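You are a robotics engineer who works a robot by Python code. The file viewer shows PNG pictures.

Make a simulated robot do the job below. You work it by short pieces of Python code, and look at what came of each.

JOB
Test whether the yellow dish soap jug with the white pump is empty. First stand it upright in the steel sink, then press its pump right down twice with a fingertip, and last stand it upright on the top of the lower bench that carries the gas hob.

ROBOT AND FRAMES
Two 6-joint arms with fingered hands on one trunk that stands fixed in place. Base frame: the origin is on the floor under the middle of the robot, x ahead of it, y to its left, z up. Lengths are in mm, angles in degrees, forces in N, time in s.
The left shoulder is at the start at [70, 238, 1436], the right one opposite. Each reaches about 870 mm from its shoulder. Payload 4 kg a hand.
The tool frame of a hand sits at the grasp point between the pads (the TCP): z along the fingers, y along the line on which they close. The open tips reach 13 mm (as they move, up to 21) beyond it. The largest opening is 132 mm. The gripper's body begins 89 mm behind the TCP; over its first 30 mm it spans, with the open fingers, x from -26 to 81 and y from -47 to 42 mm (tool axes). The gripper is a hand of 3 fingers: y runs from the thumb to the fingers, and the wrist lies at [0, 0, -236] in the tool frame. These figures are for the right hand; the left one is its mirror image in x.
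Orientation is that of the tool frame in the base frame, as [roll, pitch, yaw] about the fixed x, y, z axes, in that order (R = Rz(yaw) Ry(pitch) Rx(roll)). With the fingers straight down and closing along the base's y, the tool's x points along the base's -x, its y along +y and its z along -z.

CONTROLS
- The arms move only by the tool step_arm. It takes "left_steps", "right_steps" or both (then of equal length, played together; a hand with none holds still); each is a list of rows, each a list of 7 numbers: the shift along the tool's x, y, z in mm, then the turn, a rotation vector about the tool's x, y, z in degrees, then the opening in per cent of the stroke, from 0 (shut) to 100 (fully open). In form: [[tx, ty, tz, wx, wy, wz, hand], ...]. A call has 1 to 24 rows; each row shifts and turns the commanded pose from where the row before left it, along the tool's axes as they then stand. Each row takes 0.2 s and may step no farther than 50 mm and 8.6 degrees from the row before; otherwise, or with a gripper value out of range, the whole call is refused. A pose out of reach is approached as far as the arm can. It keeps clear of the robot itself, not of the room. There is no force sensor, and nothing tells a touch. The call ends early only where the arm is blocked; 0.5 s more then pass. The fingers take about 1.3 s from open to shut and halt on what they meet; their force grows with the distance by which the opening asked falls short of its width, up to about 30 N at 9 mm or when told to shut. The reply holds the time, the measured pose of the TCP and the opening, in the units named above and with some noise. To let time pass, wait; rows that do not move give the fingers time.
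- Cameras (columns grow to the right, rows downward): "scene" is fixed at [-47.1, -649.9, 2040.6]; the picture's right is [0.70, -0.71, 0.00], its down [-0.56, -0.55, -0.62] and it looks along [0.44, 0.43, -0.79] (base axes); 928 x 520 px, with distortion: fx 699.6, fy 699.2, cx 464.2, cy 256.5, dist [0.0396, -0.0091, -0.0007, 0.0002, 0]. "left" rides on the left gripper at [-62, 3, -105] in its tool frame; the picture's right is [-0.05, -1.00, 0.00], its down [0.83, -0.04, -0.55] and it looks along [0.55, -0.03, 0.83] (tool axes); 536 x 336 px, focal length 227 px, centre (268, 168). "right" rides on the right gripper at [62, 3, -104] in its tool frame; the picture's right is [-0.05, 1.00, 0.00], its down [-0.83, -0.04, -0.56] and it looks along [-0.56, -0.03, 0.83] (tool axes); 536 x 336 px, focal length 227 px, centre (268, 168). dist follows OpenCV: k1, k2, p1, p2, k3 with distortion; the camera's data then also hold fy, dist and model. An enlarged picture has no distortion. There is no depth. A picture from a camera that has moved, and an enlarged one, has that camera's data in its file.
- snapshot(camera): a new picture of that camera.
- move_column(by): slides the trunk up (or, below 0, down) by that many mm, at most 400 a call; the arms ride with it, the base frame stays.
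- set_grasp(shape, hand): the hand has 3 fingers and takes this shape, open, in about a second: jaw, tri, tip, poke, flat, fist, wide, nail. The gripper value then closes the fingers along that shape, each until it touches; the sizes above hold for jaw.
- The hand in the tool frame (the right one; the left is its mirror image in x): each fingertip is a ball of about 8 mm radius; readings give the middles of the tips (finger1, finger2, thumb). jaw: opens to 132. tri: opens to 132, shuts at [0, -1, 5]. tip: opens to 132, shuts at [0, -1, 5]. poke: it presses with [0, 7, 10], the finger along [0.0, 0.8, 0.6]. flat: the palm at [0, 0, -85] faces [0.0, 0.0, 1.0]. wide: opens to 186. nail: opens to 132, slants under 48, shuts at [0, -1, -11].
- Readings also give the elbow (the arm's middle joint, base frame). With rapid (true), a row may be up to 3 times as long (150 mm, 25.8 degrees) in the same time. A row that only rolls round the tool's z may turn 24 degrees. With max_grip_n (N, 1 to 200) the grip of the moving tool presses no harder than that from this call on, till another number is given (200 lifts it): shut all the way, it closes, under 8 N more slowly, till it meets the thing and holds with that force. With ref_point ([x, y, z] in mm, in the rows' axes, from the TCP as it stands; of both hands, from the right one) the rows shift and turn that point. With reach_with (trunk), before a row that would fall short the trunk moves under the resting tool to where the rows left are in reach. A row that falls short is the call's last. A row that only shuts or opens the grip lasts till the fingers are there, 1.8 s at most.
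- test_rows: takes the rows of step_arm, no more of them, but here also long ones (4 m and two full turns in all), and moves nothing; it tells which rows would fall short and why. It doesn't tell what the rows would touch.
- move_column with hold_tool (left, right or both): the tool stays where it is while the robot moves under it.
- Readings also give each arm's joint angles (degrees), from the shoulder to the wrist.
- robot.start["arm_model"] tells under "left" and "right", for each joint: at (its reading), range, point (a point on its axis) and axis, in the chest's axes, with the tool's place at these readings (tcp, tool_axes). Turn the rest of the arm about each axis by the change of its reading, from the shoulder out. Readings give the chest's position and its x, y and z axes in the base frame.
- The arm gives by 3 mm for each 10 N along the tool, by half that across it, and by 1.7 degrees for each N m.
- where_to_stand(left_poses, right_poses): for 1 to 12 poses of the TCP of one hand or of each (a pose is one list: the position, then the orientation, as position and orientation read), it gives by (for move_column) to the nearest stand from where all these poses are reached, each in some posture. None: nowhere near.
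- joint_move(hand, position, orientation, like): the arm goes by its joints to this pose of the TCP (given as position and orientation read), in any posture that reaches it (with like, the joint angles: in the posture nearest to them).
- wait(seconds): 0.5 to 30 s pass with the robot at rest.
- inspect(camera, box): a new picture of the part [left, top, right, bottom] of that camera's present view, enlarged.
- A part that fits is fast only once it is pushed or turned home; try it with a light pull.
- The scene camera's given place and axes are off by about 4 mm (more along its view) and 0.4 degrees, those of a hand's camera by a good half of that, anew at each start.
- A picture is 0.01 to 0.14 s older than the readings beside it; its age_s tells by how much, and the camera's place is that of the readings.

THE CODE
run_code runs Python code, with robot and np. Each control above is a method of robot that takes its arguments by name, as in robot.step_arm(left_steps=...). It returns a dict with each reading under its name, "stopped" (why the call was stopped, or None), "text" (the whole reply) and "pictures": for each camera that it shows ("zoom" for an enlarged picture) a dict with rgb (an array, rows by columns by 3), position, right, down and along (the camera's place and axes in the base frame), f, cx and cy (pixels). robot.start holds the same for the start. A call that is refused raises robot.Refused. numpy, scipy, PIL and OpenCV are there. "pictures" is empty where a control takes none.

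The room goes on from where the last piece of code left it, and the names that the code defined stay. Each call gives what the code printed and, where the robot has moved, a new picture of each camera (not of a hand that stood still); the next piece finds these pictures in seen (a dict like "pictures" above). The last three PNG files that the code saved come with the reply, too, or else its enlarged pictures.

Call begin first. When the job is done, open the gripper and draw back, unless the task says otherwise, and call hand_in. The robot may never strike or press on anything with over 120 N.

Request:
begin()

```text
The code runs in /workdir/runs/start0.
clock: 0.0
left_position: [410.2, 362.9, 1265.1]
left_orientation: [-179.9, 0.0, -180.0]
left_opening: 132.2
left_shape: jaw
left_fingertips: [[-12.2, 74.0, 4.2], [12.2, 73.8, 4.7], [-0.2, -74.9, 4.0]]
left_joint angles: [-11.9, 137.8, 0.0, 120.9, -52.0, 56.5, -65.6]
left_elbow: [147.9, 451.9, 1663.1]
right_position: [657.3, -236.5, 1159.5]
right_orientation: [179.9, 0.0, -180.0]
right_opening: 131.9
right_shape: jaw
right_fingertips: [[11.4, 73.1, 4.7], [-11.6, 73.5, 4.9], [0.3, -74.9, 3.9]]
right_joint angles: [57.4, 0.0, 0.0, 58.4, 0.0, -115.7, -90.0]
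right_elbow: [356.2, -237.1, 1285.1]
trunk travel left (down, up): [-881.0, 59.0]
chest position: [4.1, 0.9, 1435.0]
chest axes: [[1.0, 0.0, -0.0029], [0.0, 1.0, -0.0007], [0.0029, 0.0007, 1.0]]
at 0 s; pictures: scene, right, left
```

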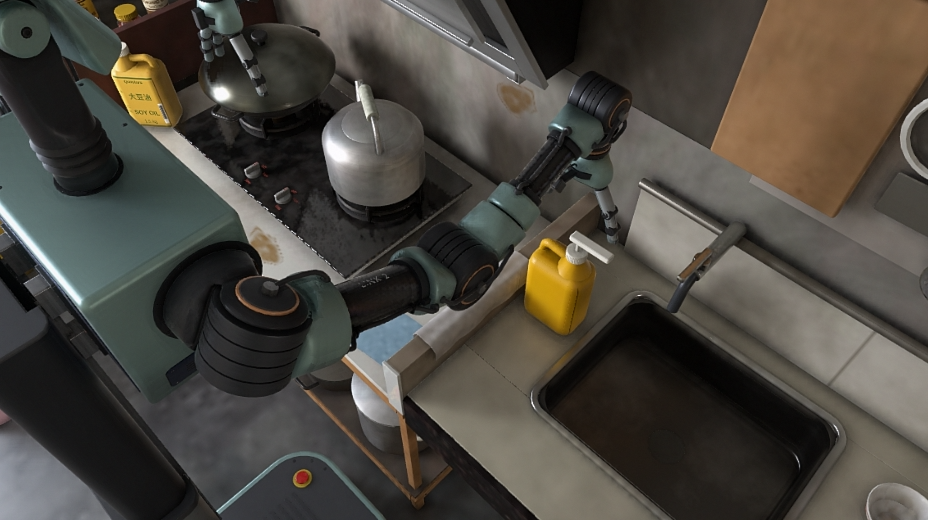

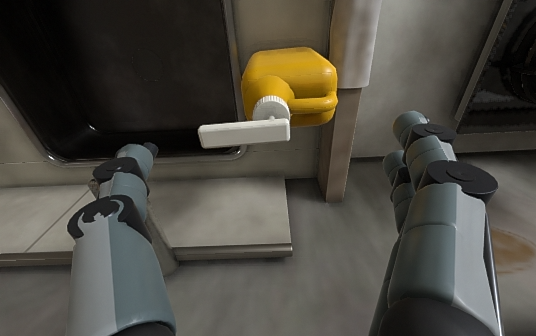

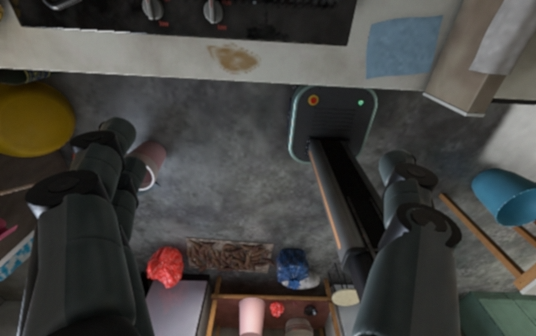

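```python
print(robot.start.keys())
for k,v in robot.start['pictures'].items():
    print(k,{a:b for a,b in v.items() if a!='rgb'})
print(robot.start['arm_model'])
r=robot.inspect(camera='scene',box=[480,200,680,360])
r=robot.inspect(camera='right',box=[180,30,380,170])
r=robot.inspect(camera='scene',box=[120,100,520,420])
```

```text
dict_keys(['stopped', 'text', 'clock', 'left_position', 'left_orientation', 'left_opening', 'left_shape', 'left_fingertips', 'left_joint angles', 'left_elbow', 'right_position', 'right_orientation', 'right_opening', 'right_shape', 'right_fingertips', 'right_joint angles', 'right_elbow', 'trunk travel left (down, up)', 'chest position', 'chest axes', 'pictures', 'arm_model'])
scene {'position': array([ -47.1, -649.9, 2040.6]), 'right': array([ 0.7003, -0.7139,  0.    ]), 'down': array([-0.5604, -0.5498, -0.6194]), 'along': array([ 0.4422,  0.4338, -0.7851]), 'f': 699.6, 'cx': 464.2, 'cy': 256.5, 'fy': 699.2, 'dist': array([ 0.0396, -0.0091, -0.0007,  0.0002,  0.    ]), 'model': 'radial', 'age_s': 0.026}
right {'position': array([ 595.1, -232.2, 1265.1]), 'right': array([ 0.0513,  0.9987, -0.0019]), 'down': array([ 0.8304, -0.0416,  0.5556]), 'along': array([ 0.5548, -0.0301, -0.8314]), 'f': 227.1, 'cx': 268.0, 'cy': 168.0, 'age_s': 0.049}
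left {'position': array([ 474.4,  365.8, 1370.3]), 'right': array([ 4.960e-02, -9.988e-01,  4.000e-04]), 'down': array([-0.831 , -0.0411,  0.5548]), 'along': array([-0.5541, -0.0278, -0.832 ]), 'f': 227.1, 'cx': 268.0, 'cy': 168.0, 'age_s': 0.043}
{'left': {'at': [-11.85, 137.75, 0.0, 120.94, -51.97, 56.55, -65.59], 'range': [[-66.0, 170.0], [-23.0, 147.0], [0.0, 0.0], [2.0, 144.0], [-164.0, 164.0], [-115.0, 115.0], [-172.0, 172.0]], 'point': [[65.8, 166.9, 0.8], [65.8, 236.7, 0.8], [80.2, 301.3, 70.5], [143.1, 452.0, 227.2], [239.1, 434.4, 187.6], [402.7, 360.3, 70.3], [403.0, 360.3, 15.3]], 'axis': [[0.0, -1.0, -0.0007], [0.9793, 0.0001, -0.2025], [0.0, 0.0, 0.0], [-0.1362, 0.7407, -0.6579], [-0.7629, 0.3453, 0.5466], [0.4139, 0.9103, 0.0027], [-0.0061, -0.0001, 1.0]], 'slides': [False, False, False, False, False, False, False], 'tcp': [404.2, 360.4, -166.0], 'tool_axes': [[-1.0, 0.0007, -0.0061], [0.0007, 1.0, 0.0001], [0.0061, 0.0001, -1.0]]}, 'right': {'at': [57.39, 0.0, 0.0, 58.44, -0.01, -115.71, -90.01], 'range': [[-66.0, 170.0], [-23.0, 147.0], [0.0, 0.0], [2.0, 144.0], [-164.0, 164.0], [-115.0, 115.0], [-172.0, 172.0]], 'point': [[65.8, -168.9, 0.5], [65.8, -238.7, 0.5], [146.9, -238.6, -51.1], [352.3, -238.6, -146.3], [456.2, -238.6, -128.9], [649.0, -238.6, -34.9], [649.3, -238.6, -89.9]], 'axis': [[0.0, -1.0, -0.0007], [-0.5365, 0.0006, -0.8439], [0.0, 0.0, 0.0], [0.0, -1.0, -0.0007], [0.8989, -0.0003, 0.4382], [-0.0001, -1.0, -0.0005], [0.0049, 0.0005, -1.0]], 'slides': [False, False, False, False, False, False, False], 'tcp': [650.2, -238.5, -271.3], 'tool_axes': [[-1.0, 0.0, -0.0049], [0.0, 1.0, 0.0005], [0.0049, 0.0005, -1.0]]}}
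at 0 s; pictures: 002_zoom.png, 003_zoom.png, 004_zoom.png
```

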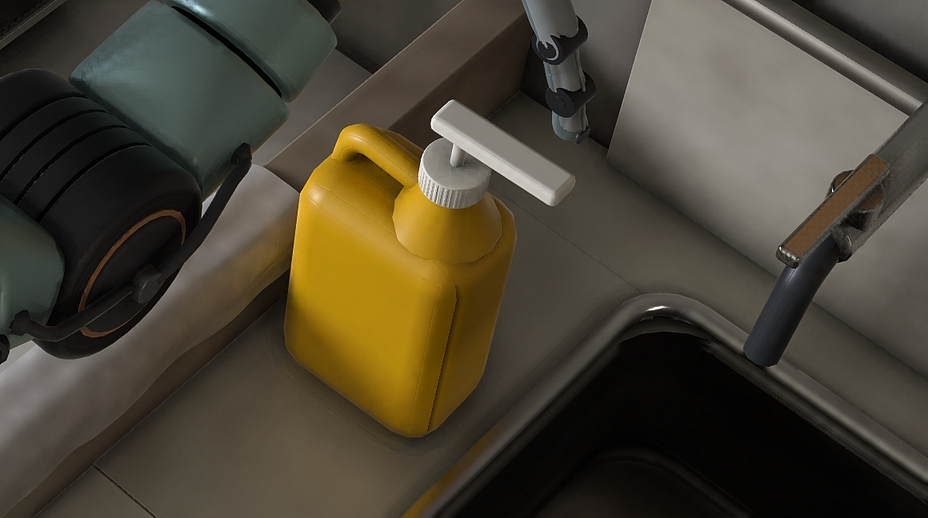

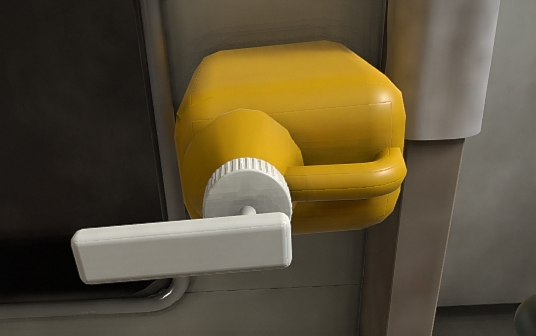

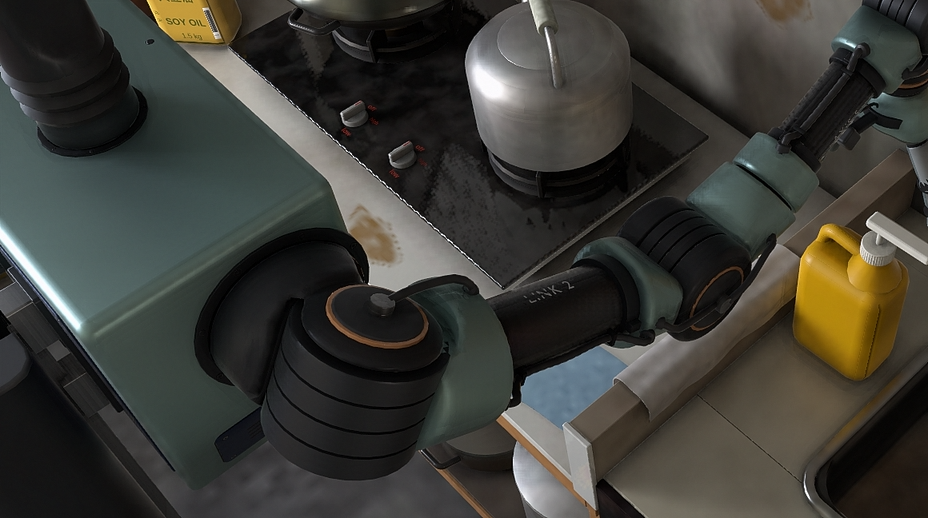

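```python
import cv2
from scipy.spatial.transform import Rotation as Rot
from PIL import Image, ImageDraw
np.set_printoptions(precision=1,suppress=True,linewidth=150)
def ray(cam,u,v):
    fy=cam.get('fy',cam['f'])
    if 'dist' in cam and cam['dist'] is not None and np.any(np.array(cam['dist'])!=0):
        K=np.array([[cam['f'],0,cam['cx']],[0,fy,cam['cy']],[0,0,1]])
        x,y=cv2.undistortPoints(np.array([[[u,v]]],float),K,np.array(cam['dist'],float))[0,0]
    else:
        x=(u-cam['cx'])/cam['f'];y=(v-cam['cy'])/fy
    d=np.array(cam['along'])+x*np.array(cam['right'])+y*np.array(cam['down'])
    return np.array(cam['position'],float),d/np.linalg.norm(d)
def proj(cam,P):
    P=np.atleast_2d(np.array(P,float))-np.array(cam['position'])
    X=np.stack([P@np.array(cam['right']),P@np.array(cam['down']),P@np.array(cam['along'])],1)
    fy=cam.get('fy',cam['f'])
    K=np.array([[cam['f'],0,cam['cx']],[0,fy,cam['cy']],[0,0,1]])
    d=np.array(cam.get('dist',[0]*5),float)
    return cv2.projectPoints(X,np.zeros(3),np.zeros(3),K,d)[0][:,0]
def tri(*obs):
    A=np.zeros((3,3));b=np.zeros(3);rs=[]
    for cam,u,v in obs:
        p,d=ray(cam,u,v);M=np.eye(3)-np.outer(d,d);A+=M;b+=M@p;rs.append((p,M))
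    X=np.linalg.solve(A,b)
    return X,[round(float(np.linalg.norm(M@(X-p))),1) for p,M in rs]
def onz(cam,u,v,z):
    p,d=ray(cam,u,v);return p+d*(z-p[2])/d[2]
S0=robot.start['pictures']['scene'];R0=robot.start['pictures']['right'];L0=robot.start['pictures']['left']
zs=robot.inspect(camera='scene',box=[480,200,680,360])['pictures']['zoom']
zr=robot.inspect(camera='right',box=[180,30,380,170])['pictures']['zoom']
print({a:b for a,b in zs.items() if a!='rgb'},zs['rgb'].shape)
print({a:b for a,b in zr.items() if a!='rgb'},zr['rgb'].shape)
# pump corners
print('pump rear near', tri((zs,431,122),(zr,288,213)))
print('pump rear far', tri((zs,452,100),(zr,290,265)))
print('pump front near', tri((zs,552,199),(zr,74,234)))
print('pump front far', tri((zs,575,177),(zr,82,283)))
print('stem base',tri((zs,457,164),(zr,249,208)))
print('counter corner',tri((S0,622,246),(R0,286,178)))
print('board corner',tri((S0,640,184),(R0,292,250)))
```

```text
{'position': array([ -47.1, -649.9, 2040.6]), 'right': array([ 0.7, -0.7,  0. ]), 'down': array([-0.6, -0.5, -0.6]), 'along': array([ 0.4,  0.4, -0.8]), 'f': 2267.4, 'cx': 90.0, 'cy': 182.9, 'age_s': 0.026} (518, 928, 3)
{'position': array([ 595.1, -232.2, 1265.1]), 'right': array([ 0.1,  1. , -0. ]), 'down': array([ 0.8, -0. ,  0.6]), 'along': array([ 0.6, -0. , -0.8]), 'f': 545.0, 'cx': 239.2, 'cy': 331.2, 'age_s': 0.049} (336, 536, 3)
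pump rear near (array([ 675. , -215.4, 1058.1]), [3.1, 3.1])
pump rear far (array([ 695.1, -214.8, 1061.4]), [4.1, 4.1])
pump front near (array([ 674.6, -299.6, 1066.2]), [4.1, 4.1])
pump front far (array([ 693.8, -300.1, 1069.6]), [4.5, 4.5])
stem base (array([ 684.7, -231.2, 1025.6]), [2.9, 2.9])
counter corner (array([ 919.5, -205.5,  816.4]), [5.4, 5.4])
board corner (array([ 894.4, -213.7, 1040.9]), [4.6, 4.6])
at 0 s; pictures: 005_zoom.png, 006_zoom.png
```

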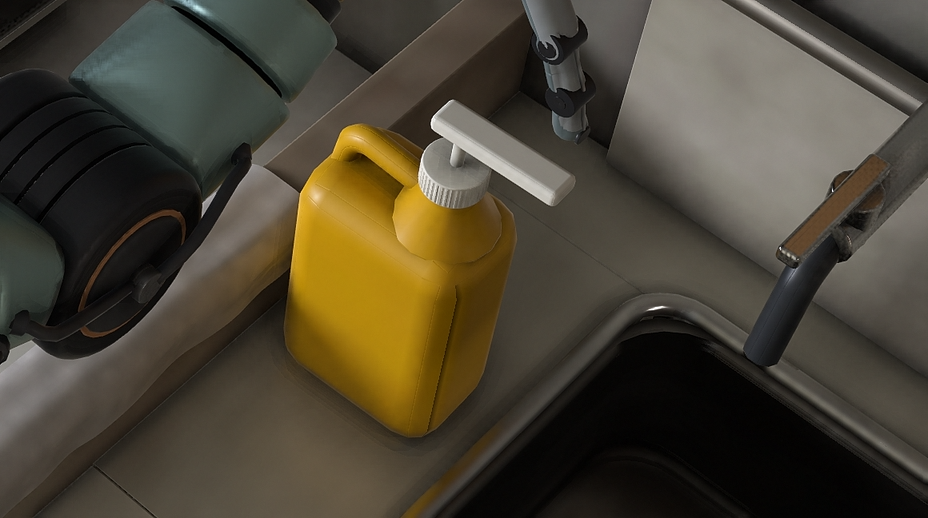

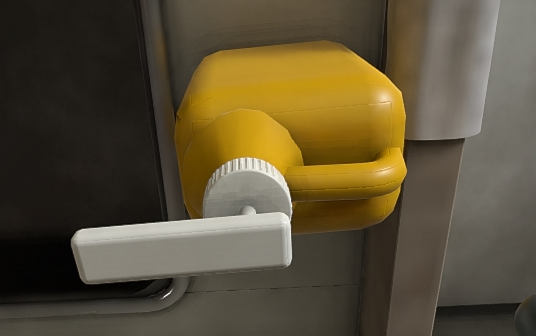

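```python
np.set_printoptions(precision=2,suppress=True,linewidth=150)
ST=dict(robot.start)
def upd(r):
    for k,v in r.items():
        if k not in('pictures',): ST[k]=v
    return r
def RM(o): return Rot.from_euler('xyz',o,degrees=True).as_matrix()
def EU(R): return Rot.from_matrix(R).as_euler('xyz',degrees=True)
def pose(h): return np.array(ST[h+'_position'],float),RM(ST[h+'_orientation'])
GR={'left':100,'right':100}
def plan(h,wps,step=35,astep=7,start=None,g=None):
    p,R=start if start is not None else pose(h)
    g=GR[h] if g is None else g
    rows=[]
    for P,Q in wps:
        P=np.array(P,float); Q=R if Q is None else (RM(Q) if np.shape(Q)==(3,) else np.array(Q))
        rv=Rot.from_matrix(R.T@Q).as_rotvec()
        n=int(max(1,np.ceil(np.linalg.norm(P-p)/step),np.ceil(np.degrees(np.linalg.norm(rv))/astep)))
        dp=(P-p)/n; dR=Rot.from_rotvec(rv/n).as_matrix()
        for i in range(n):
            rows.append([*map(float,R.T@dp),*map(float,np.degrees(rv/n)),g]); R=R@dR
        p=P
    return rows
def rep(h):
    print(h,'pos',np.array(ST[h+'_position']),'ori',np.array(ST[h+'_orientation']),'open',ST[h+'_opening'],'elbow',ST[h+'_elbow'],'J',ST[h+'_joint angles'],'chest',ST['chest position'],'t',ST['clock'])
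def run(h,rows,**kw):
    r=None
    for i in range(0,len(rows),24):
        r=upd(robot.step_arm(**{h+'_steps':rows[i:i+24]},**kw))
        if r['stopped']: print('STOPPED',r['stopped']);break
    rep(h);return r
def go(h,P,Q=None,step=35,astep=7,**kw):
    return run(h,plan(h,[(P,Q)],step,astep),**kw)
def test(h,wps,**kw):
    rows=plan(h,wps,step=60,astep=15,**kw)
    r=robot.test_rows(**{h+'_steps':rows[:24]});print(len(rows),r['text']);return r
DOWN=RM([180,0,180])
test('right',[([560,-300,1230],DOWN),([520,-480,1200],DOWN)])
```

```text
7 right hand would fall short: row 1, 2, 3, 4, 5 (row 1: joint 5 at its end (1 is at the shoulder); short by 45.0 mm and 0.0 degrees; another posture of the arm reaches the last pose; with reach_with the robot looks for a place from which the rows are in reach)
right fingertips at the last pose, as now bent (base frame): [[506.0, -407.0, 1197.0], [530.0, -407.0, 1197.0], [518.0, -556.0, 1198.0]]
at 0 s; pictures: scene
```

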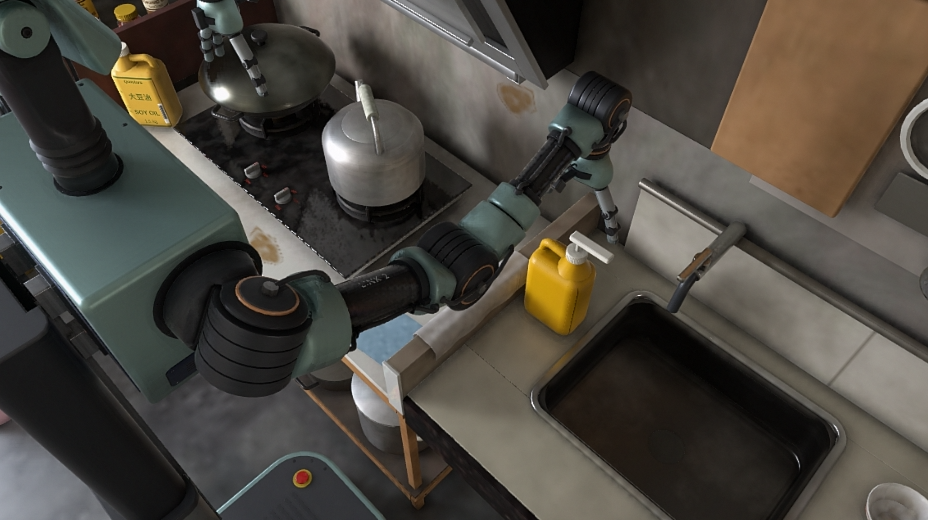

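```python
from scipy.optimize import least_squares
AM=robot.start['arm_model']
def fk(h,q,chest=None,pts=False):
    m=AM[h];R=np.eye(3);t=np.zeros(3);P=[]
    for i in range(7):
        a=np.array(m['axis'][i]);p=np.array(m['point'][i])
        P.append(R@p+t)
        if np.linalg.norm(a)<.5: continue
        Ri=Rot.from_rotvec(a/np.linalg.norm(a)*np.radians(q[i]-m['at'][i])).as_matrix()
        t=t+R@(p-Ri@p);R=R@Ri
    c=np.array(ST['chest position'] if chest is None else [4.1,0.9,chest]);C=np.array(ST['chest axes']).T
    tcp=C@(R@np.array(m['tcp'])+t)+c;Rt=C@R@np.array(m['tool_axes']).T
    if pts: return tcp,Rt,np.array([C@p+c for p in P])
    return tcp,Rt
IDX=[0,1,3,4,5,6]
def ik(h,P,Q,q0=None,chest=None):
    Q=RM(Q) if np.shape(Q)==(3,) else Q
    rg=np.array(AM[h]['range'])[IDX]
    q0=np.array(ST[h+'_joint angles'] if q0 is None else q0,float)
    def f(x):
        q=np.zeros(7);q[IDX]=x;p,R=fk(h,q,chest)
        return np.r_[p-P,300*Rot.from_matrix(R.T@Q).as_rotvec()]
    s=least_squares(f,np.clip(q0[IDX],rg[:,0]+.01,rg[:,1]-.01),bounds=(rg[:,0],rg[:,1]),max_nfev=60)
    q=np.zeros(7);q[IDX]=s.x
    return q,np.linalg.norm(s.fun)
def ikall(h,P,Q,chest=None,n=14):
    rg=np.array(AM[h]['range']);out=[];rs=np.random.RandomState(0)
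    for i in range(n):
        q,e=ik(h,np.array(P,float),Q,rs.uniform(rg[:,0],rg[:,1]) if i else None,chest)
        if e<2 and not any(np.abs(q-o).max()<3 for o in out): out.append(q)
    return out
for h in('left','right'):
    p,R,P=fk(h,ST[h+'_joint angles'],pts=True);print(p,EU(R));print(P)
print('sink rim corners at z=820');
for uv in [(640,290),(528,400),(848,430),(680,520),(405,398),(487,360),(551,335),(572,334),(526,308)]:
    print(uv,onz(S0,*uv,820))
print('hob')
for nm,a,b in [('hob corner FR',(346,278),(347,44)),('knob R',(283,196),(213,10)),('knob L',(253,171),(153,9)),('stain',(264,245),(234,59)),('board corner',(384,364),(423,94))]:
    print(nm,tri((S0,*a),(L0,*b)))
print('faucet',tri((S0,680,277),(R0,92,186)))
```

```text
[ 408.17  361.43 1267.51] [179.98   0.22 179.95]
[[  69.9   167.8  1435.49]
 [  69.9   237.6  1435.44]
 [  84.58  302.19 1505.1 ]
 [ 148.09  452.85 1661.58]
 [ 243.97  435.29 1621.67]
 [ 407.21  361.26 1503.82]
 [ 407.38  361.28 1448.82]]
[ 653.51 -237.75 1161.88] [-180.      0.09  179.99]
[[  69.9  -168.   1435.43]
 [  69.9  -237.8  1435.48]
 [ 150.86 -237.74 1383.66]
 [ 356.   -237.8  1287.9 ]
 [ 459.96 -237.79 1304.94]
 [ 653.08 -237.72 1398.28]
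 [ 653.2  -237.75 1343.28]]
sink rim corners at z=820
(640, 290) [ 838.18 -307.45  820.  ]
(528, 400) [ 476.34 -307.08  820.  ]
(848, 430) [ 843.98 -764.16  820.  ]
(680, 520) [ 489.38 -638.05  820.  ]
(405, 398) [ 314.64 -136.31  820.  ]
(487, 360) [ 484.86 -191.56  820.  ]
(551, 335) [ 618.67 -244.78  820.  ]
(572, 334) [ 650.52 -273.76  820.  ]
(526, 308) [ 632.87 -164.6   820.  ]
hob
hob corner FR (array([431.01, 185.71, 789.68]), [1.0, 1.0])
knob R (array([479.45, 480.24, 797.76]), [0.7, 0.7])
knob L (array([476.51, 602.07, 799.41]), [1.1, 1.1])
stain (array([379.46, 448.49, 724.55]), [0.8, 0.8])
board corner (array([337.99, -35.43, 791.57]), [7.0, 7.0])
faucet (array([ 721.65, -413.45, 1085.37]), [5.1, 5.1])
at 0 s; pictures: none, as the robot has not moved
```

```python
z1=robot.inspect(camera='scene',box=[500,170,900,520])['pictures']['zoom']
z2=robot.inspect(camera='left',box=[260,0,536,170])['pictures']['zoom']
z3=robot.inspect(camera='left',box=[0,0,280,170])['pictures']['zoom']
```

```text
at 0 s; pictures: 009_zoom.png, 010_zoom.png, 011_zoom.png
```

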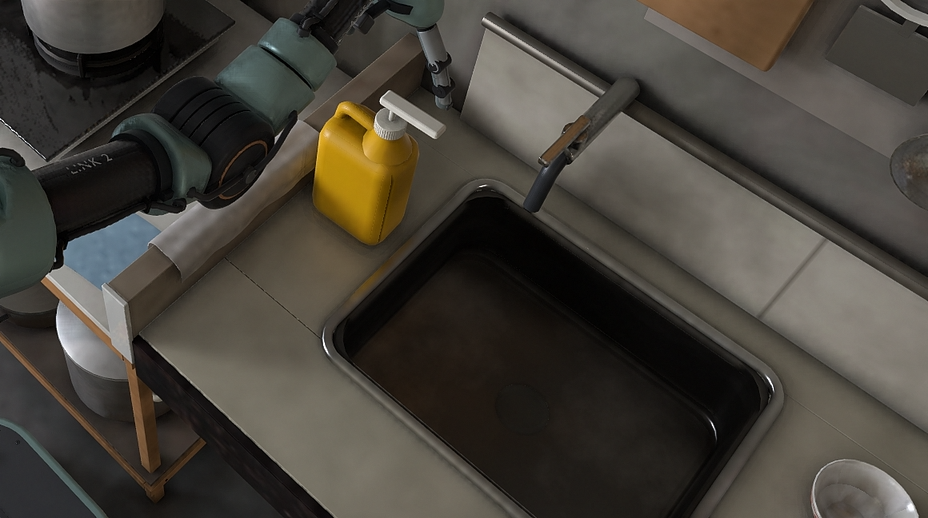

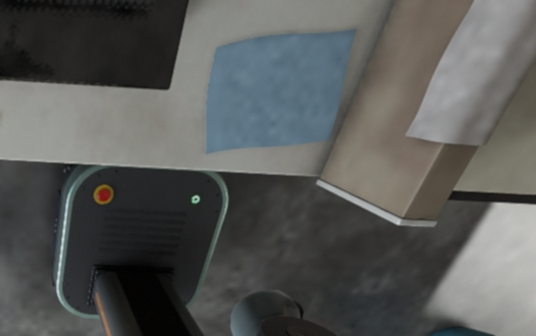

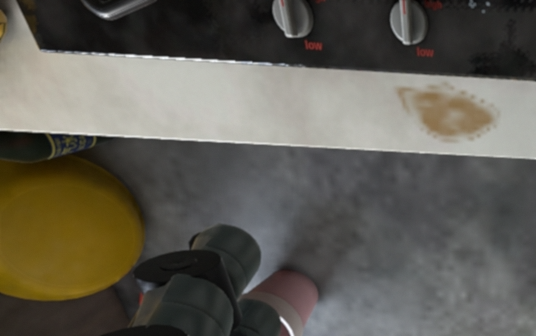

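```python
def frame(z,x):
    z=np.array(z,float);z/=np.linalg.norm(z);x=np.array(x,float);x=x-z*(x@z);x/=np.linalg.norm(x)
    return np.stack([x,np.cross(z,x),z],1)
def s(d):return np.sin(np.radians(d))
def c(d):return np.cos(np.radians(d))
def Rz(a): return Rot.from_euler('z',a,degrees=True).as_matrix()
for t in (20,35):
  for sg in (1,-1):
    Q=frame([0,-s(t),-c(t)],[0,sg,0])
    for ch in (1435,1350,1250):
        print(t,sg,ch,[np.round(q) for q in ikall('right',[685,-205,950],Q,ch,n=8)])
```

```text
20 1 1435 []
20 1 1350 []
20 1 1250 [array([  68.,  -11.,    0.,   29.,  -24., -100.,    6.])]
20 -1 1435 []
20 -1 1350 []
20 -1 1250 [array([ 68., -11.,   0.,  29., 156., 100.,   6.])]
35 1 1435 []
35 1 1350 []
35 1 1250 []
35 -1 1435 []
35 -1 1350 []
35 -1 1250 []
at 0 s; pictures: none, as the robot has not moved
```

```python
def tilt(t,yaw=0): return Rz(yaw)@frame([s(t),0,-c(t)],[-1,0,0]) if abs(t)<89 else None
for P,t,yw in [([685,-210,945],40,0),([600,-210,1020],40,0),([670,-560,760],40,-25),([670,-560,1050],40,-25),([600,70,850],40,25),([600,70,1100],40,25),([500,-400,1080],10,-15),([520,-230,1050],20,0)]:
    for ch in (1435,1300,1200):
        print(P,t,yw,ch,[np.round(q) for q in ikall('right',P,tilt(t,yw),ch,n=6)])
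```

```text
[685, -210, 945] 40 0 1435 [array([ 22.,  -3.,   0.,  69.,  -4., -51., -88.])]
[685, -210, 945] 40 0 1300 [array([ 25.,  -4.,   0.,  89.,  -4., -74., -90.])]
[685, -210, 945] 40 0 1200 [array([ 33.,  -5.,   0.,  96.,  -5., -89., -91.])]
[600, -210, 1020] 40 0 1435 [array([  7.,  -6.,   0., 102.,  -5., -70., -91.])]
[600, -210, 1020] 40 0 1300 [array([ 18.,  -7.,   0., 115.,  -7., -93., -93.])]
[600, -210, 1020] 40 0 1200 [array([  32.,   -8.,    0.,  118.,   -8., -109.,  -94.])]
[670, -560, 760] 40 -25 1435 []
[670, -560, 760] 40 -25 1300 [array([ 46.,  24.,   0.,  11.,  22., -21., -95.]), array([  46.,   24.,    0.,   11., -158.,   21.,   85.])]
[670, -560, 760] 40 -25 1200 [array([ 29.,  30.,   0.,  56.,  18., -50., -78.]), array([  29.,   30.,    0.,   56., -162.,   50.,  102.])]
[670, -560, 1050] 40 -25 1435 [array([ 29.,  33.,   0.,  65.,  19., -59., -76.]), array([  29.,   33.,    0.,   65., -161.,   59.,  104.])]
[670, -560, 1050] 40 -25 1300 [array([ 36.,  38.,   0.,  77.,  23., -77., -75.]), array([  36.,   38.,    0.,   77., -157.,   77.,  105.])]
[670, -560, 1050] 40 -25 1200 [array([ 48.,  39.,   0.,  79.,  22., -90., -78.]), array([  48.,   39.,    0.,   79., -158.,   90.,  102.]), array([-40., 141.,   0.,  79., -62.,  23., 129.])]
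[600, 70, 850] 40 25 1435 []
[600, 70, 850] 40 25 1300 []
[600, 70, 850] 40 25 1200 []
[600, 70, 1100] 40 25 1435 []
[600, 70, 1100] 40 25 1300 []
[600, 70, 1100] 40 25 1200 []
[500, -400, 1080] 10 -15 1435 [array([  16.,   34.,    0.,  105.,   33., -108.,  -68.]), array([  16.,   34.,    0.,  105., -147.,  108.,  112.])]
[500, -400, 1080] 10 -15 1300 [array([-28., 142.,   0., 109., -55.,  39., 126.])]
[500, -400, 1080] 10 -15 1200 [array([-17., 145.,   0., 105., -44.,  52., 118.])]
[520, -230, 1050] 20 0 1435 [array([  11.,   -2.,    0.,  112.,   -2., -103.,  -91.])]
[520, -230, 1050] 20 0 1300 []
[520, -230, 1050] 20 0 1200 []
at 0 s; pictures: none, as the robot has not moved
```

```python
import time
def wrist_ok(h,W,ch):
    # position-only feasibility of wrist centre
    rg=np.array(AM[h]['range'])[[0,1,3]];out=[]
    for q0 in ([30,0,70],[60,-10,30],[-30,130,80]):
        def f(x):
            return fk(h,[x[0],x[1],0,x[2],0,0,0],ch,True)[2][5]-W
        r=least_squares(f,q0,bounds=(rg[:,0],rg[:,1]),max_nfev=25)
        if np.linalg.norm(r.fun)<2: out.append(np.round(r.x))
    return out
t0=time.time()
# leftmost wrist reach
for J4 in (10,30,50,70,90):
    for J1 in (20,50):
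        print(J1,J4,fk('right',[J1,-23,0,J4,0,0,0],1200,True)[2][[3,5]].round().tolist())
print(robot.where_to_stand(right_poses=[[620,60,850,*EU(tilt(45,60))]])['text'])
```

```text
20 10 [[199.0, -113.0, 933.0], [322.0, 11.0, 669.0]]
50 10 [[315.0, -113.0, 1034.0], [554.0, 11.0, 866.0]]
20 30 [[199.0, -113.0, 933.0], [413.0, 0.0, 729.0]]
50 30 [[315.0, -113.0, 1034.0], [603.0, 0.0, 964.0]]
20 50 [[199.0, -113.0, 933.0], [479.0, -24.0, 814.0]]
50 50 [[315.0, -113.0, 1034.0], [617.0, -24.0, 1071.0]]
20 70 [[199.0, -113.0, 933.0], [511.0, -59.0, 914.0]]
50 70 [[315.0, -113.0, 1034.0], [595.0, -59.0, 1172.0]]
20 90 [[199.0, -113.0, 933.0], [505.0, -101.0, 1015.0]]
50 90 [[315.0, -113.0, 1034.0], [539.0, -101.0, 1258.0]]
by: -700.0
at 0 s; pictures: scene
```

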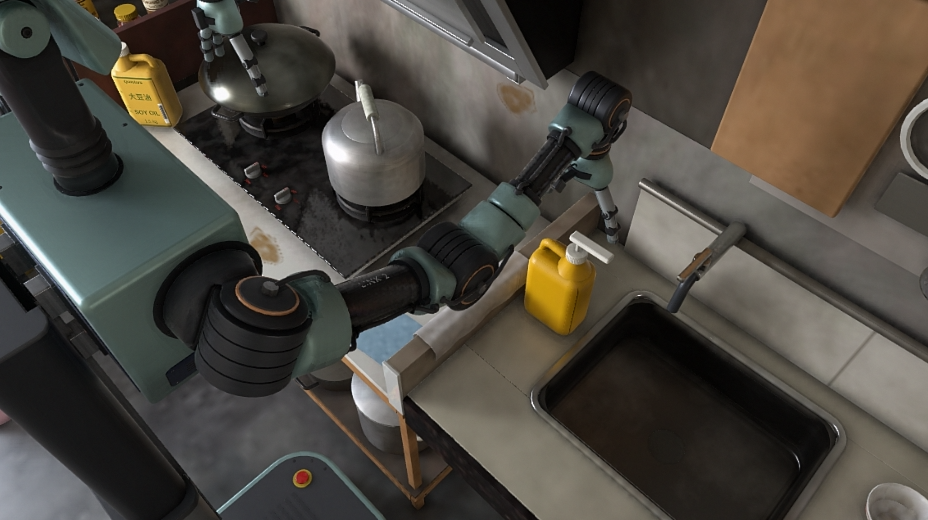

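```python
test('right',[([600,-236,1130],tilt(25)),([520,-215,1060],tilt(20))])
r=run('right',plan('right',[([600,-236,1130],tilt(25)),([520,-215,1060],tilt(20))]))
RA=r['pictures']['right'];SA=r['pictures']['scene']
zA=robot.inspect(camera='right',box=[170,10,370,200])['pictures']['zoom']
```

```text
4 every row is in reach
right fingertips at the last pose, as now bent (base frame): [[509.0, -142.0, 1052.0], [531.0, -142.0, 1061.0], [520.0, -291.0, 1058.0]]
right pos [ 517.6 -216.7 1061.4] ori [-180.    19.9  179.9] open 131.9 elbow [156.2, -208.0, 1126.1] J [11.0, -5.3, 0.0, 114.1, -5.5, -105.0, -92.2] chest [2.5, 2.2, 1435.0] t 2.7
Traceback (most recent call last):
  File "code9", line 4, in <module>
    RA=r['pictures']['right'];SA=r['pictures']['scene']
       ~~~~~~~~~~~~~^^^^^^^^^
KeyError: 'right'
at 3 s; pictures: scene, right
```

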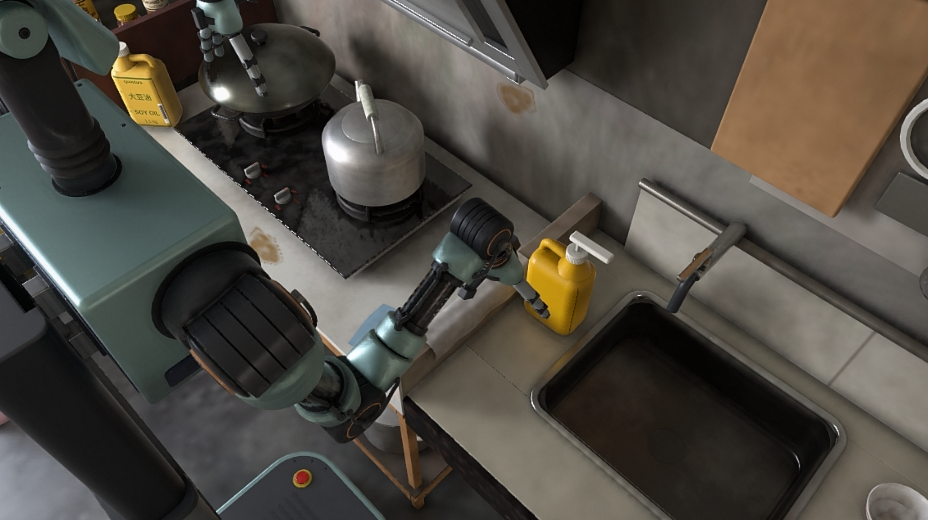

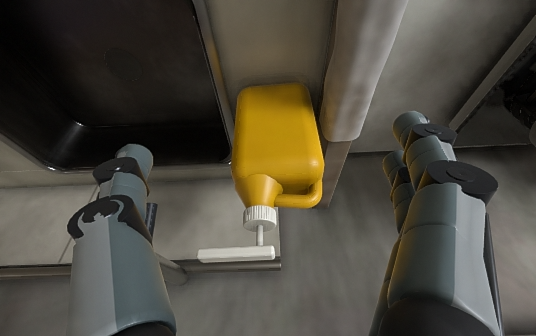

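```python
RA=seen['right'];SA=seen['scene']
def zoom(cam,box): return robot.inspect(camera=cam,box=box)['pictures']['zoom']
def save(cam,name,pts=None,sc=2,lines=None):
    im=Image.fromarray(cam['rgb']).resize((cam['rgb'].shape[1]*sc,cam['rgb'].shape[0]*sc),Image.LANCZOS);d=ImageDraw.Draw(im)
    if pts is not None:
        for u,v in (proj(cam,pts)+.5)*sc: d.ellipse([u-2,v-2,u+2,v+2],fill=(255,0,0))
    for L in lines or []:
        uv=(proj(cam,L)+.5)*sc;d.line([tuple(x) for x in uv],fill=(0,255,255),width=1)
    im.save(name)
zA=zoom('right',[170,70,370,280]);zB=zoom('scene',[330,160,650,400])
save(zA,'a.png');save(zB,'b.png',sc=1);save(RA,'c.png')
print(RA['position'],RA['along'])
```

```text
[ 424.3 -213.6 1137.9] [ 0.8  -0.03 -0.59]
at 3 s; pictures: a.png, b.png, c.png
```

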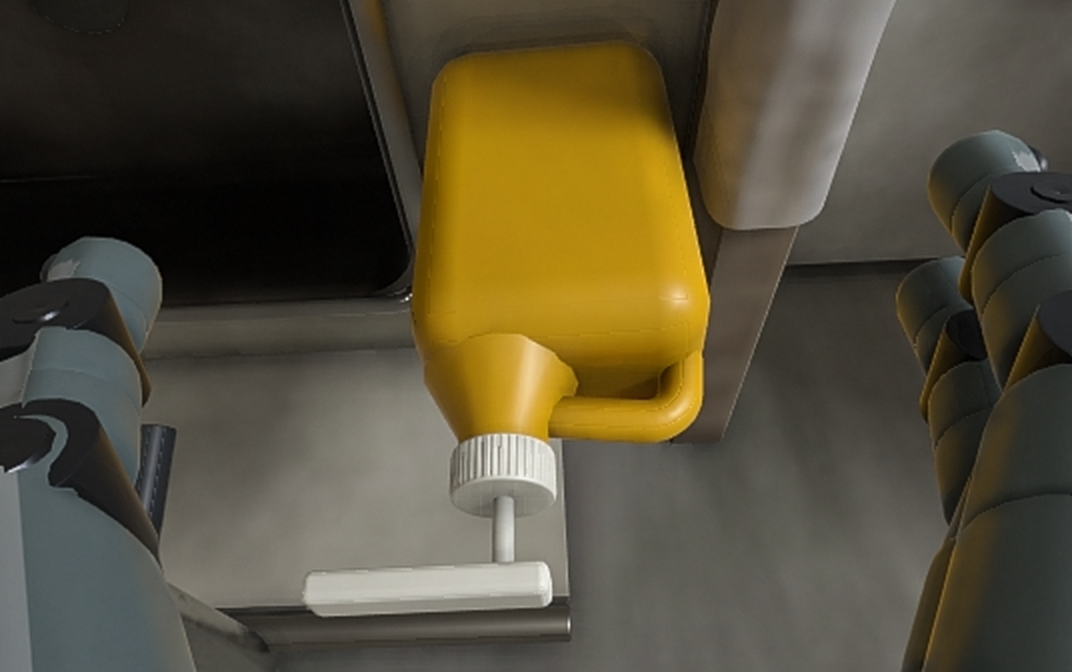

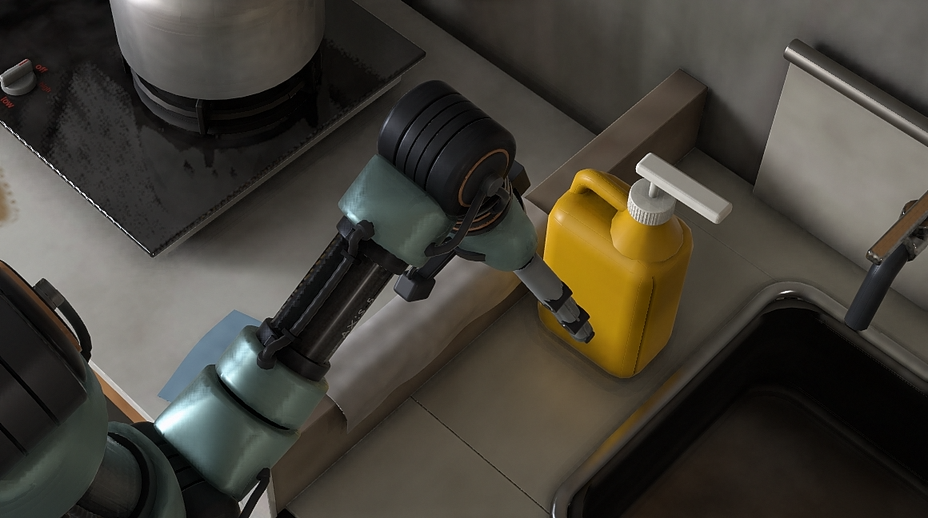

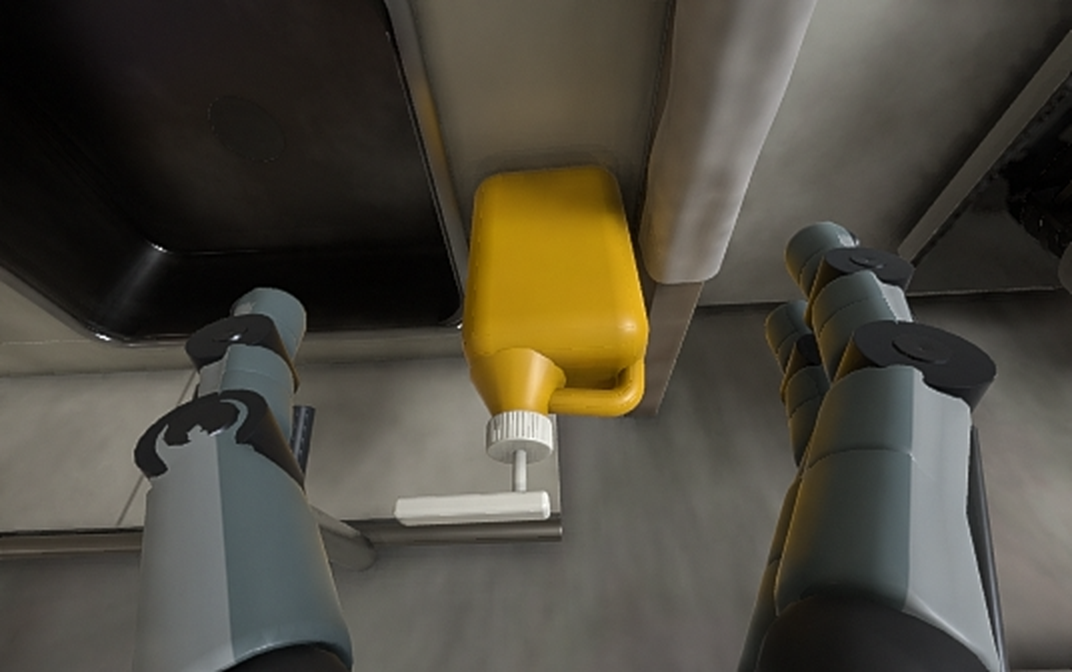

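```python
def H(cam,u,v,sc=2): return (cam,(u+.5)/sc-.5,(v+.5)/sc-.5)
T=[('stem base',[(zs,457,164),(zr,249,208),H(zA,503,499)]),
('pump rear near top',[(zs,433,121),(zr,288,217),H(zA,549,574)]),
('pump rear far top',[(zs,452,101),(zr,289,263),H(zA,548,604)]),
('pump front near top',[(zs,553,196),(zr,75,237),H(zA,307,585)]),
('pump front far top',[(zs,574,177),(zr,84,281),H(zA,318,614)]),
('partition back top L',[(zB,681,69),H(zA,721,442),(R0,342,202)]),
('partition back top R',[(zB,707,89),H(zA,672,443),(R0,323,202)]),
('drain',[(z1,522,408),H(RA,246,129)]),
('board foot',[(zB,753,189),(R0,286,178)]),
('spout tip',[(zB,857,322),H(zA,158,428)]),
('hob back corner',[(zB,426,54),(R0,455,130)]),
('sink back right floor',[(z1,716,440),H(RA,157,248)]),
]
for n,o in T: print(n,*tri(*o))
for nm,o in [('same-cam stem',[(zr,249,208),H(zA,503,499)]),('same-cam part',[H(zA,721,442),(R0,342,202)])]: print(nm,*tri(*o))
def onx(cam,u,v,x):
    p,d=ray(cam,u,v);return p+d*(x-p[0])/d[0]
print('silhouette at x=650..720')
for uv in [(414,320),(709,300),(432,90),(662,70),(540,47),(600,441),(505,514)]:
    print(uv,[onx(*H(zA,*uv),x) for x in (650,665,685)])
```

```text
stem base [ 681.25 -233.14 1032.41] [3.6, 3.1, 1.6]
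pump rear near top [ 674.05 -217.18 1062.73] [3.7, 3.1, 1.2]
pump rear far top [ 690.   -217.73 1068.38] [4.5, 4.1, 1.6]
pump front near top [ 676.36 -299.97 1064.72] [4.0, 4.3, 1.9]
pump front far top [ 693.18 -300.19 1069.08] [4.2, 4.4, 1.5]
partition back top L [938.13 -87.61 889.44] [3.9, 1.1, 4.5]
partition back top R [ 932.47 -127.26  892.14] [4.9, 1.6, 6.3]
drain [ 669.44 -532.45  659.97] [1.7, 1.7]
board foot [ 933.63 -204.37  797.4 ] [5.3, 5.3]
spout tip [ 741.97 -414.71  963.14] [1.5, 1.5]
hob back corner [836.96 189.01 780.03] [2.2, 2.2]
sink back right floor [ 822.29 -747.53  659.27] [6.0, 6.0]
same-cam stem [ 684.77 -233.9  1031.6 ] [1.0, 1.0]
same-cam part [950.62 -84.84 882.44] [0.3, 0.3]
silhouette at x=650..720
(414, 320) [array([ 650.  , -267.1 ,  971.84]), array([ 665.  , -270.65,  960.8 ]), array([ 685.  , -275.39,  946.08])]
(709, 300) [array([ 650.  , -152.84,  968.29]), array([ 665.  , -148.81,  957.01]), array([ 685.  , -143.42,  941.98])]
(432, 90) [array([ 650.  , -269.27,  828.23]), array([ 665.  , -272.97,  807.65]), array([ 685. , -277.9,  780.2])]
(662, 70) [array([ 650.  , -152.77,  821.69]), array([ 665.  , -148.73,  800.68]), array([ 685.  , -143.34,  772.66])]
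(540, 47) [array([ 650.  , -213.88,  796.27]), array([ 665.  , -213.9 ,  773.57]), array([ 685.  , -213.93,  743.29])]
(600, 441) [array([ 650.  , -199.1 , 1026.28]), array([ 665.  , -198.13, 1018.86]), array([ 685.  , -196.85, 1008.97])]
(505, 514) [array([ 650.  , -231.42, 1050.8 ]), array([ 665.  , -232.6 , 1045.01]), array([ 685.  , -234.18, 1037.3 ])]
at 3 s; pictures: none, as the robot has not moved
```

```python
def jugl(C,yaw=0,W=118,D=76,Hh=178,r=18):
    C=np.array(C,float);R=Rz(yaw);L=[]
    def ring(z,inset=0):
        pts=[]
        for sx,sy,a0 in((1,1,0),(-1,1,90),(-1,-1,180),(1,-1,270)):
            for a in np.linspace(a0,a0+90,5):
                pts.append([sx*(D/2-r)+(r-inset)*c(a),sy*(W/2-r)+(r-inset)*s(a),z])
        pts.append(pts[0]);return np.array(pts)@R.T+C
    L+=[ring(0,12),ring(12),ring(Hh-r),ring(Hh,r-2)]
    L.append(np.array([[-10,-6,267],[10,-6,267],[10,-91,267],[-10,-91,267],[-10,-6,267]])@R.T+C)
    L.append(np.array([[0,-24,233],[0,-24,257]])@R.T+C)
    return L
J=jugl([685,-210,799])
save(zA,'a.png',lines=J);save(zs,'b.png',sc=1,lines=J);save(zr,'c.png',lines=J)
r=upd(robot.set_grasp(shape='wide',hand='right'));print(r['right_fingertips'],r['right_opening'])
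for g in (85,70,62):
    r=upd(robot.step_arm(right_steps=[[0,0,0,0,0,0,g]]));print(g,r['right_fingertips'],r['right_opening'])
```

```text
[[12.4, 101.5, -12.8], [-11.9, 101.6, -11.4], [-0.4, -101.0, -15.3]] 185.3
85 [[12.1, 87.0, -3.1], [-11.4, 86.8, -3.3], [-0.4, -87.5, -3.9]] 157.8
70 [[12.2, 69.2, 7.1], [-11.8, 68.7, 6.9], [0.3, -69.6, 5.3]] 128.3
62 [[12.4, 64.5, 6.7], [-12.9, 64.7, 6.2], [0.3, -64.6, 4.7]] 111.2
at 8 s; pictures: scene, right, a.png, b.png, c.png
```

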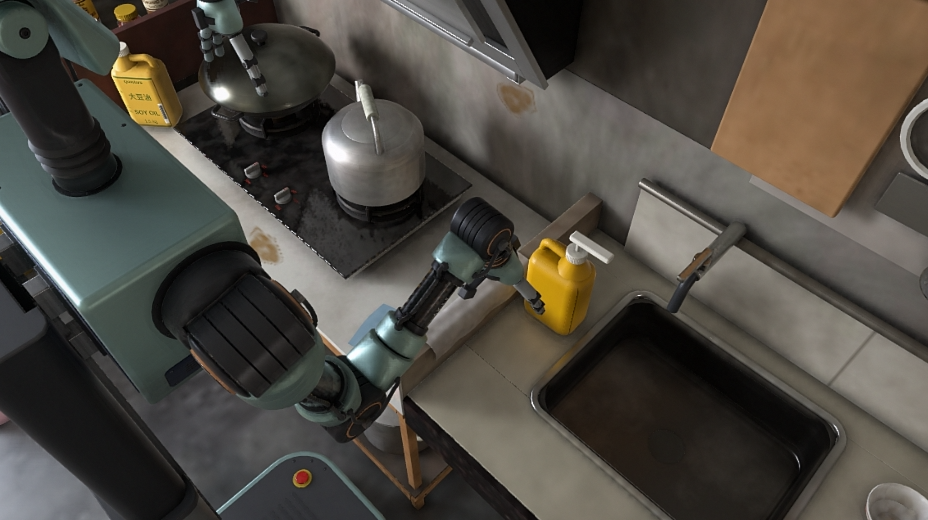

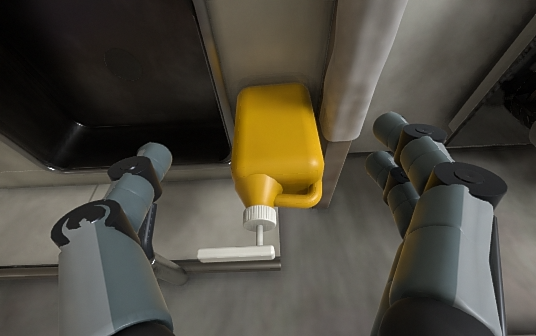

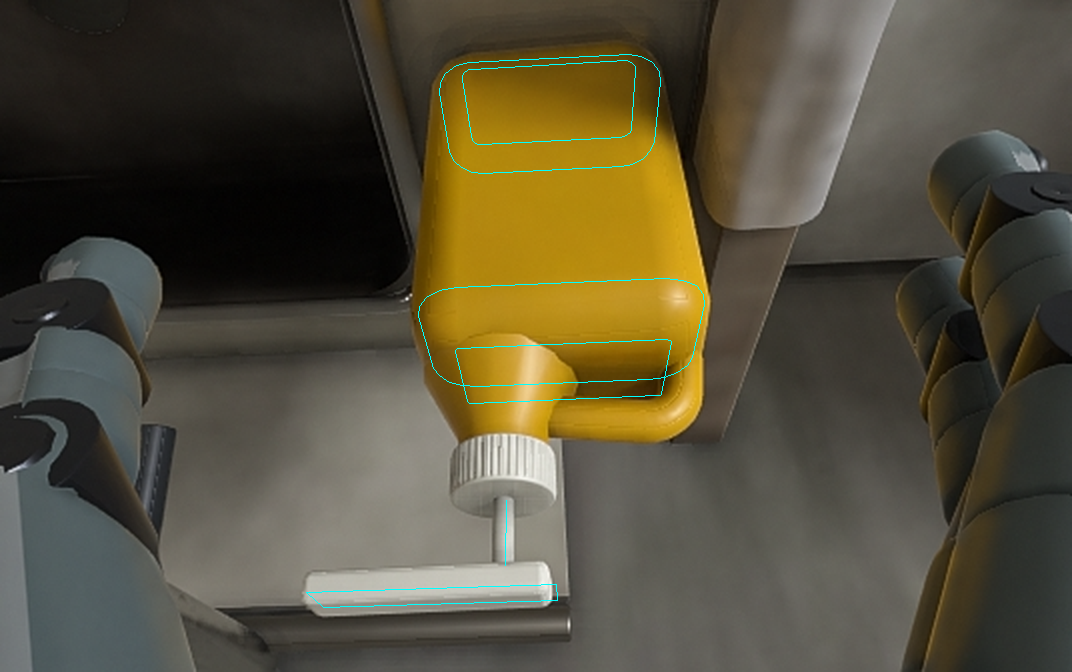

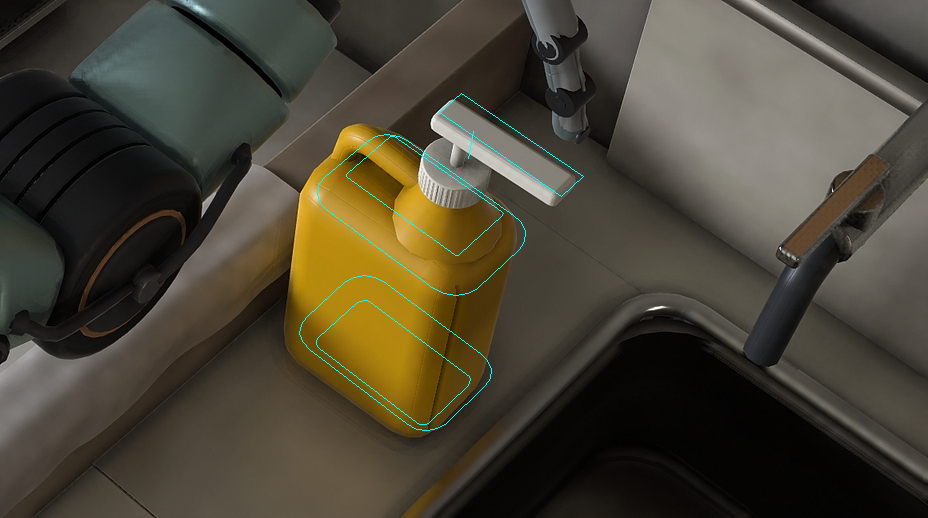

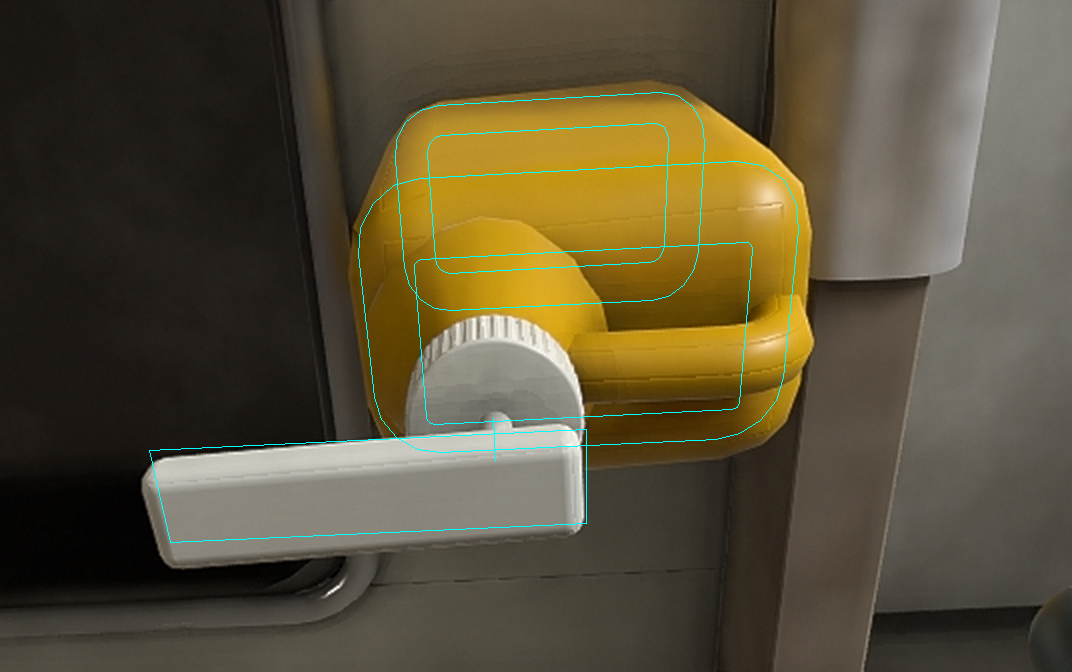

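```python
GR['right']=85
QL=Rz(110)@DOWN
print(ik('left',np.array([400,363,1265.]),QL))
test('left',[([400,363,1265],QL)])
test('right',[([520,-440,1020],tilt(10,-10))])
print('kettle base',onz(S0,378,180,830),'cloth',tri((zB,235,310),(z2,217,46)),tri((zB,160,397),(z2,207,152)))
```

```text
(array([-10.97, 135.72,   0.  , 122.14, -54.21,  57.69,  46.07]), np.float64(1.1970375640647242e-13))
8 every row is in reach
left fingertips at the last pose, as now bent (base frame): [[326.0, 347.0, 1262.0], [334.0, 325.0, 1262.0], [470.0, 387.0, 1263.0]]
4 every row is in reach
right fingertips at the last pose, as now bent (base frame): [[521.0, -375.0, 1012.0], [544.0, -379.0, 1016.0], [510.0, -504.0, 1015.0]]
kettle base [656.97 331.74 830.  ] cloth (array([471.75, 114.68, 719.88]), [0.9, 0.9]) (array([347.56,  89.8 , 718.46]), [0.3, 0.3])
at 8 s; pictures: scene
```

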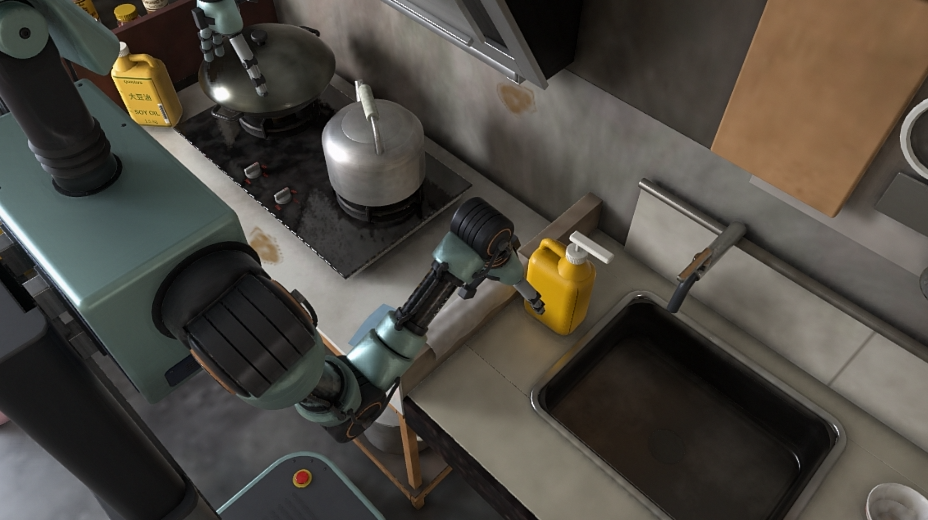

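```python
go('left',[400,363,1265],QL)
go('right',[540,-470,980],tilt(5,-10))
def snap(cam): return robot.snapshot(camera=cam)['pictures'][cam]
RB=snap('right');LB=snap('left')
def bright(cam,g=0.55):
    d=dict(cam);d['rgb']=(255*(cam['rgb']/255.)**g).astype(np.uint8);return d
save(bright(RB),'a.png');save(LB,'b.png')
```

```text
left pos [ 401.   360.4 1267.5] ori [-179.7    0.1  -70. ] open 132.2 elbow [134.9, 466.5, 1652.8] J [-9.5, 134.9, 0.0, 123.4, -55.3, 58.4, 47.3] chest [2.7, 2.0, 1435.0] t 12.0
right pos [ 542.  -470.7  981. ] ori [-179.7    5.2  170.1] open 158.4 elbow [208.5, -400.7, 1196.0] J [23.8, 30.9, 0.0, 72.6, 28.0, -93.3, -89.1] chest [5.0, 0.6, 1434.0] t 14.8
at 15 s; pictures: scene, right, left, a.png, b.png
```

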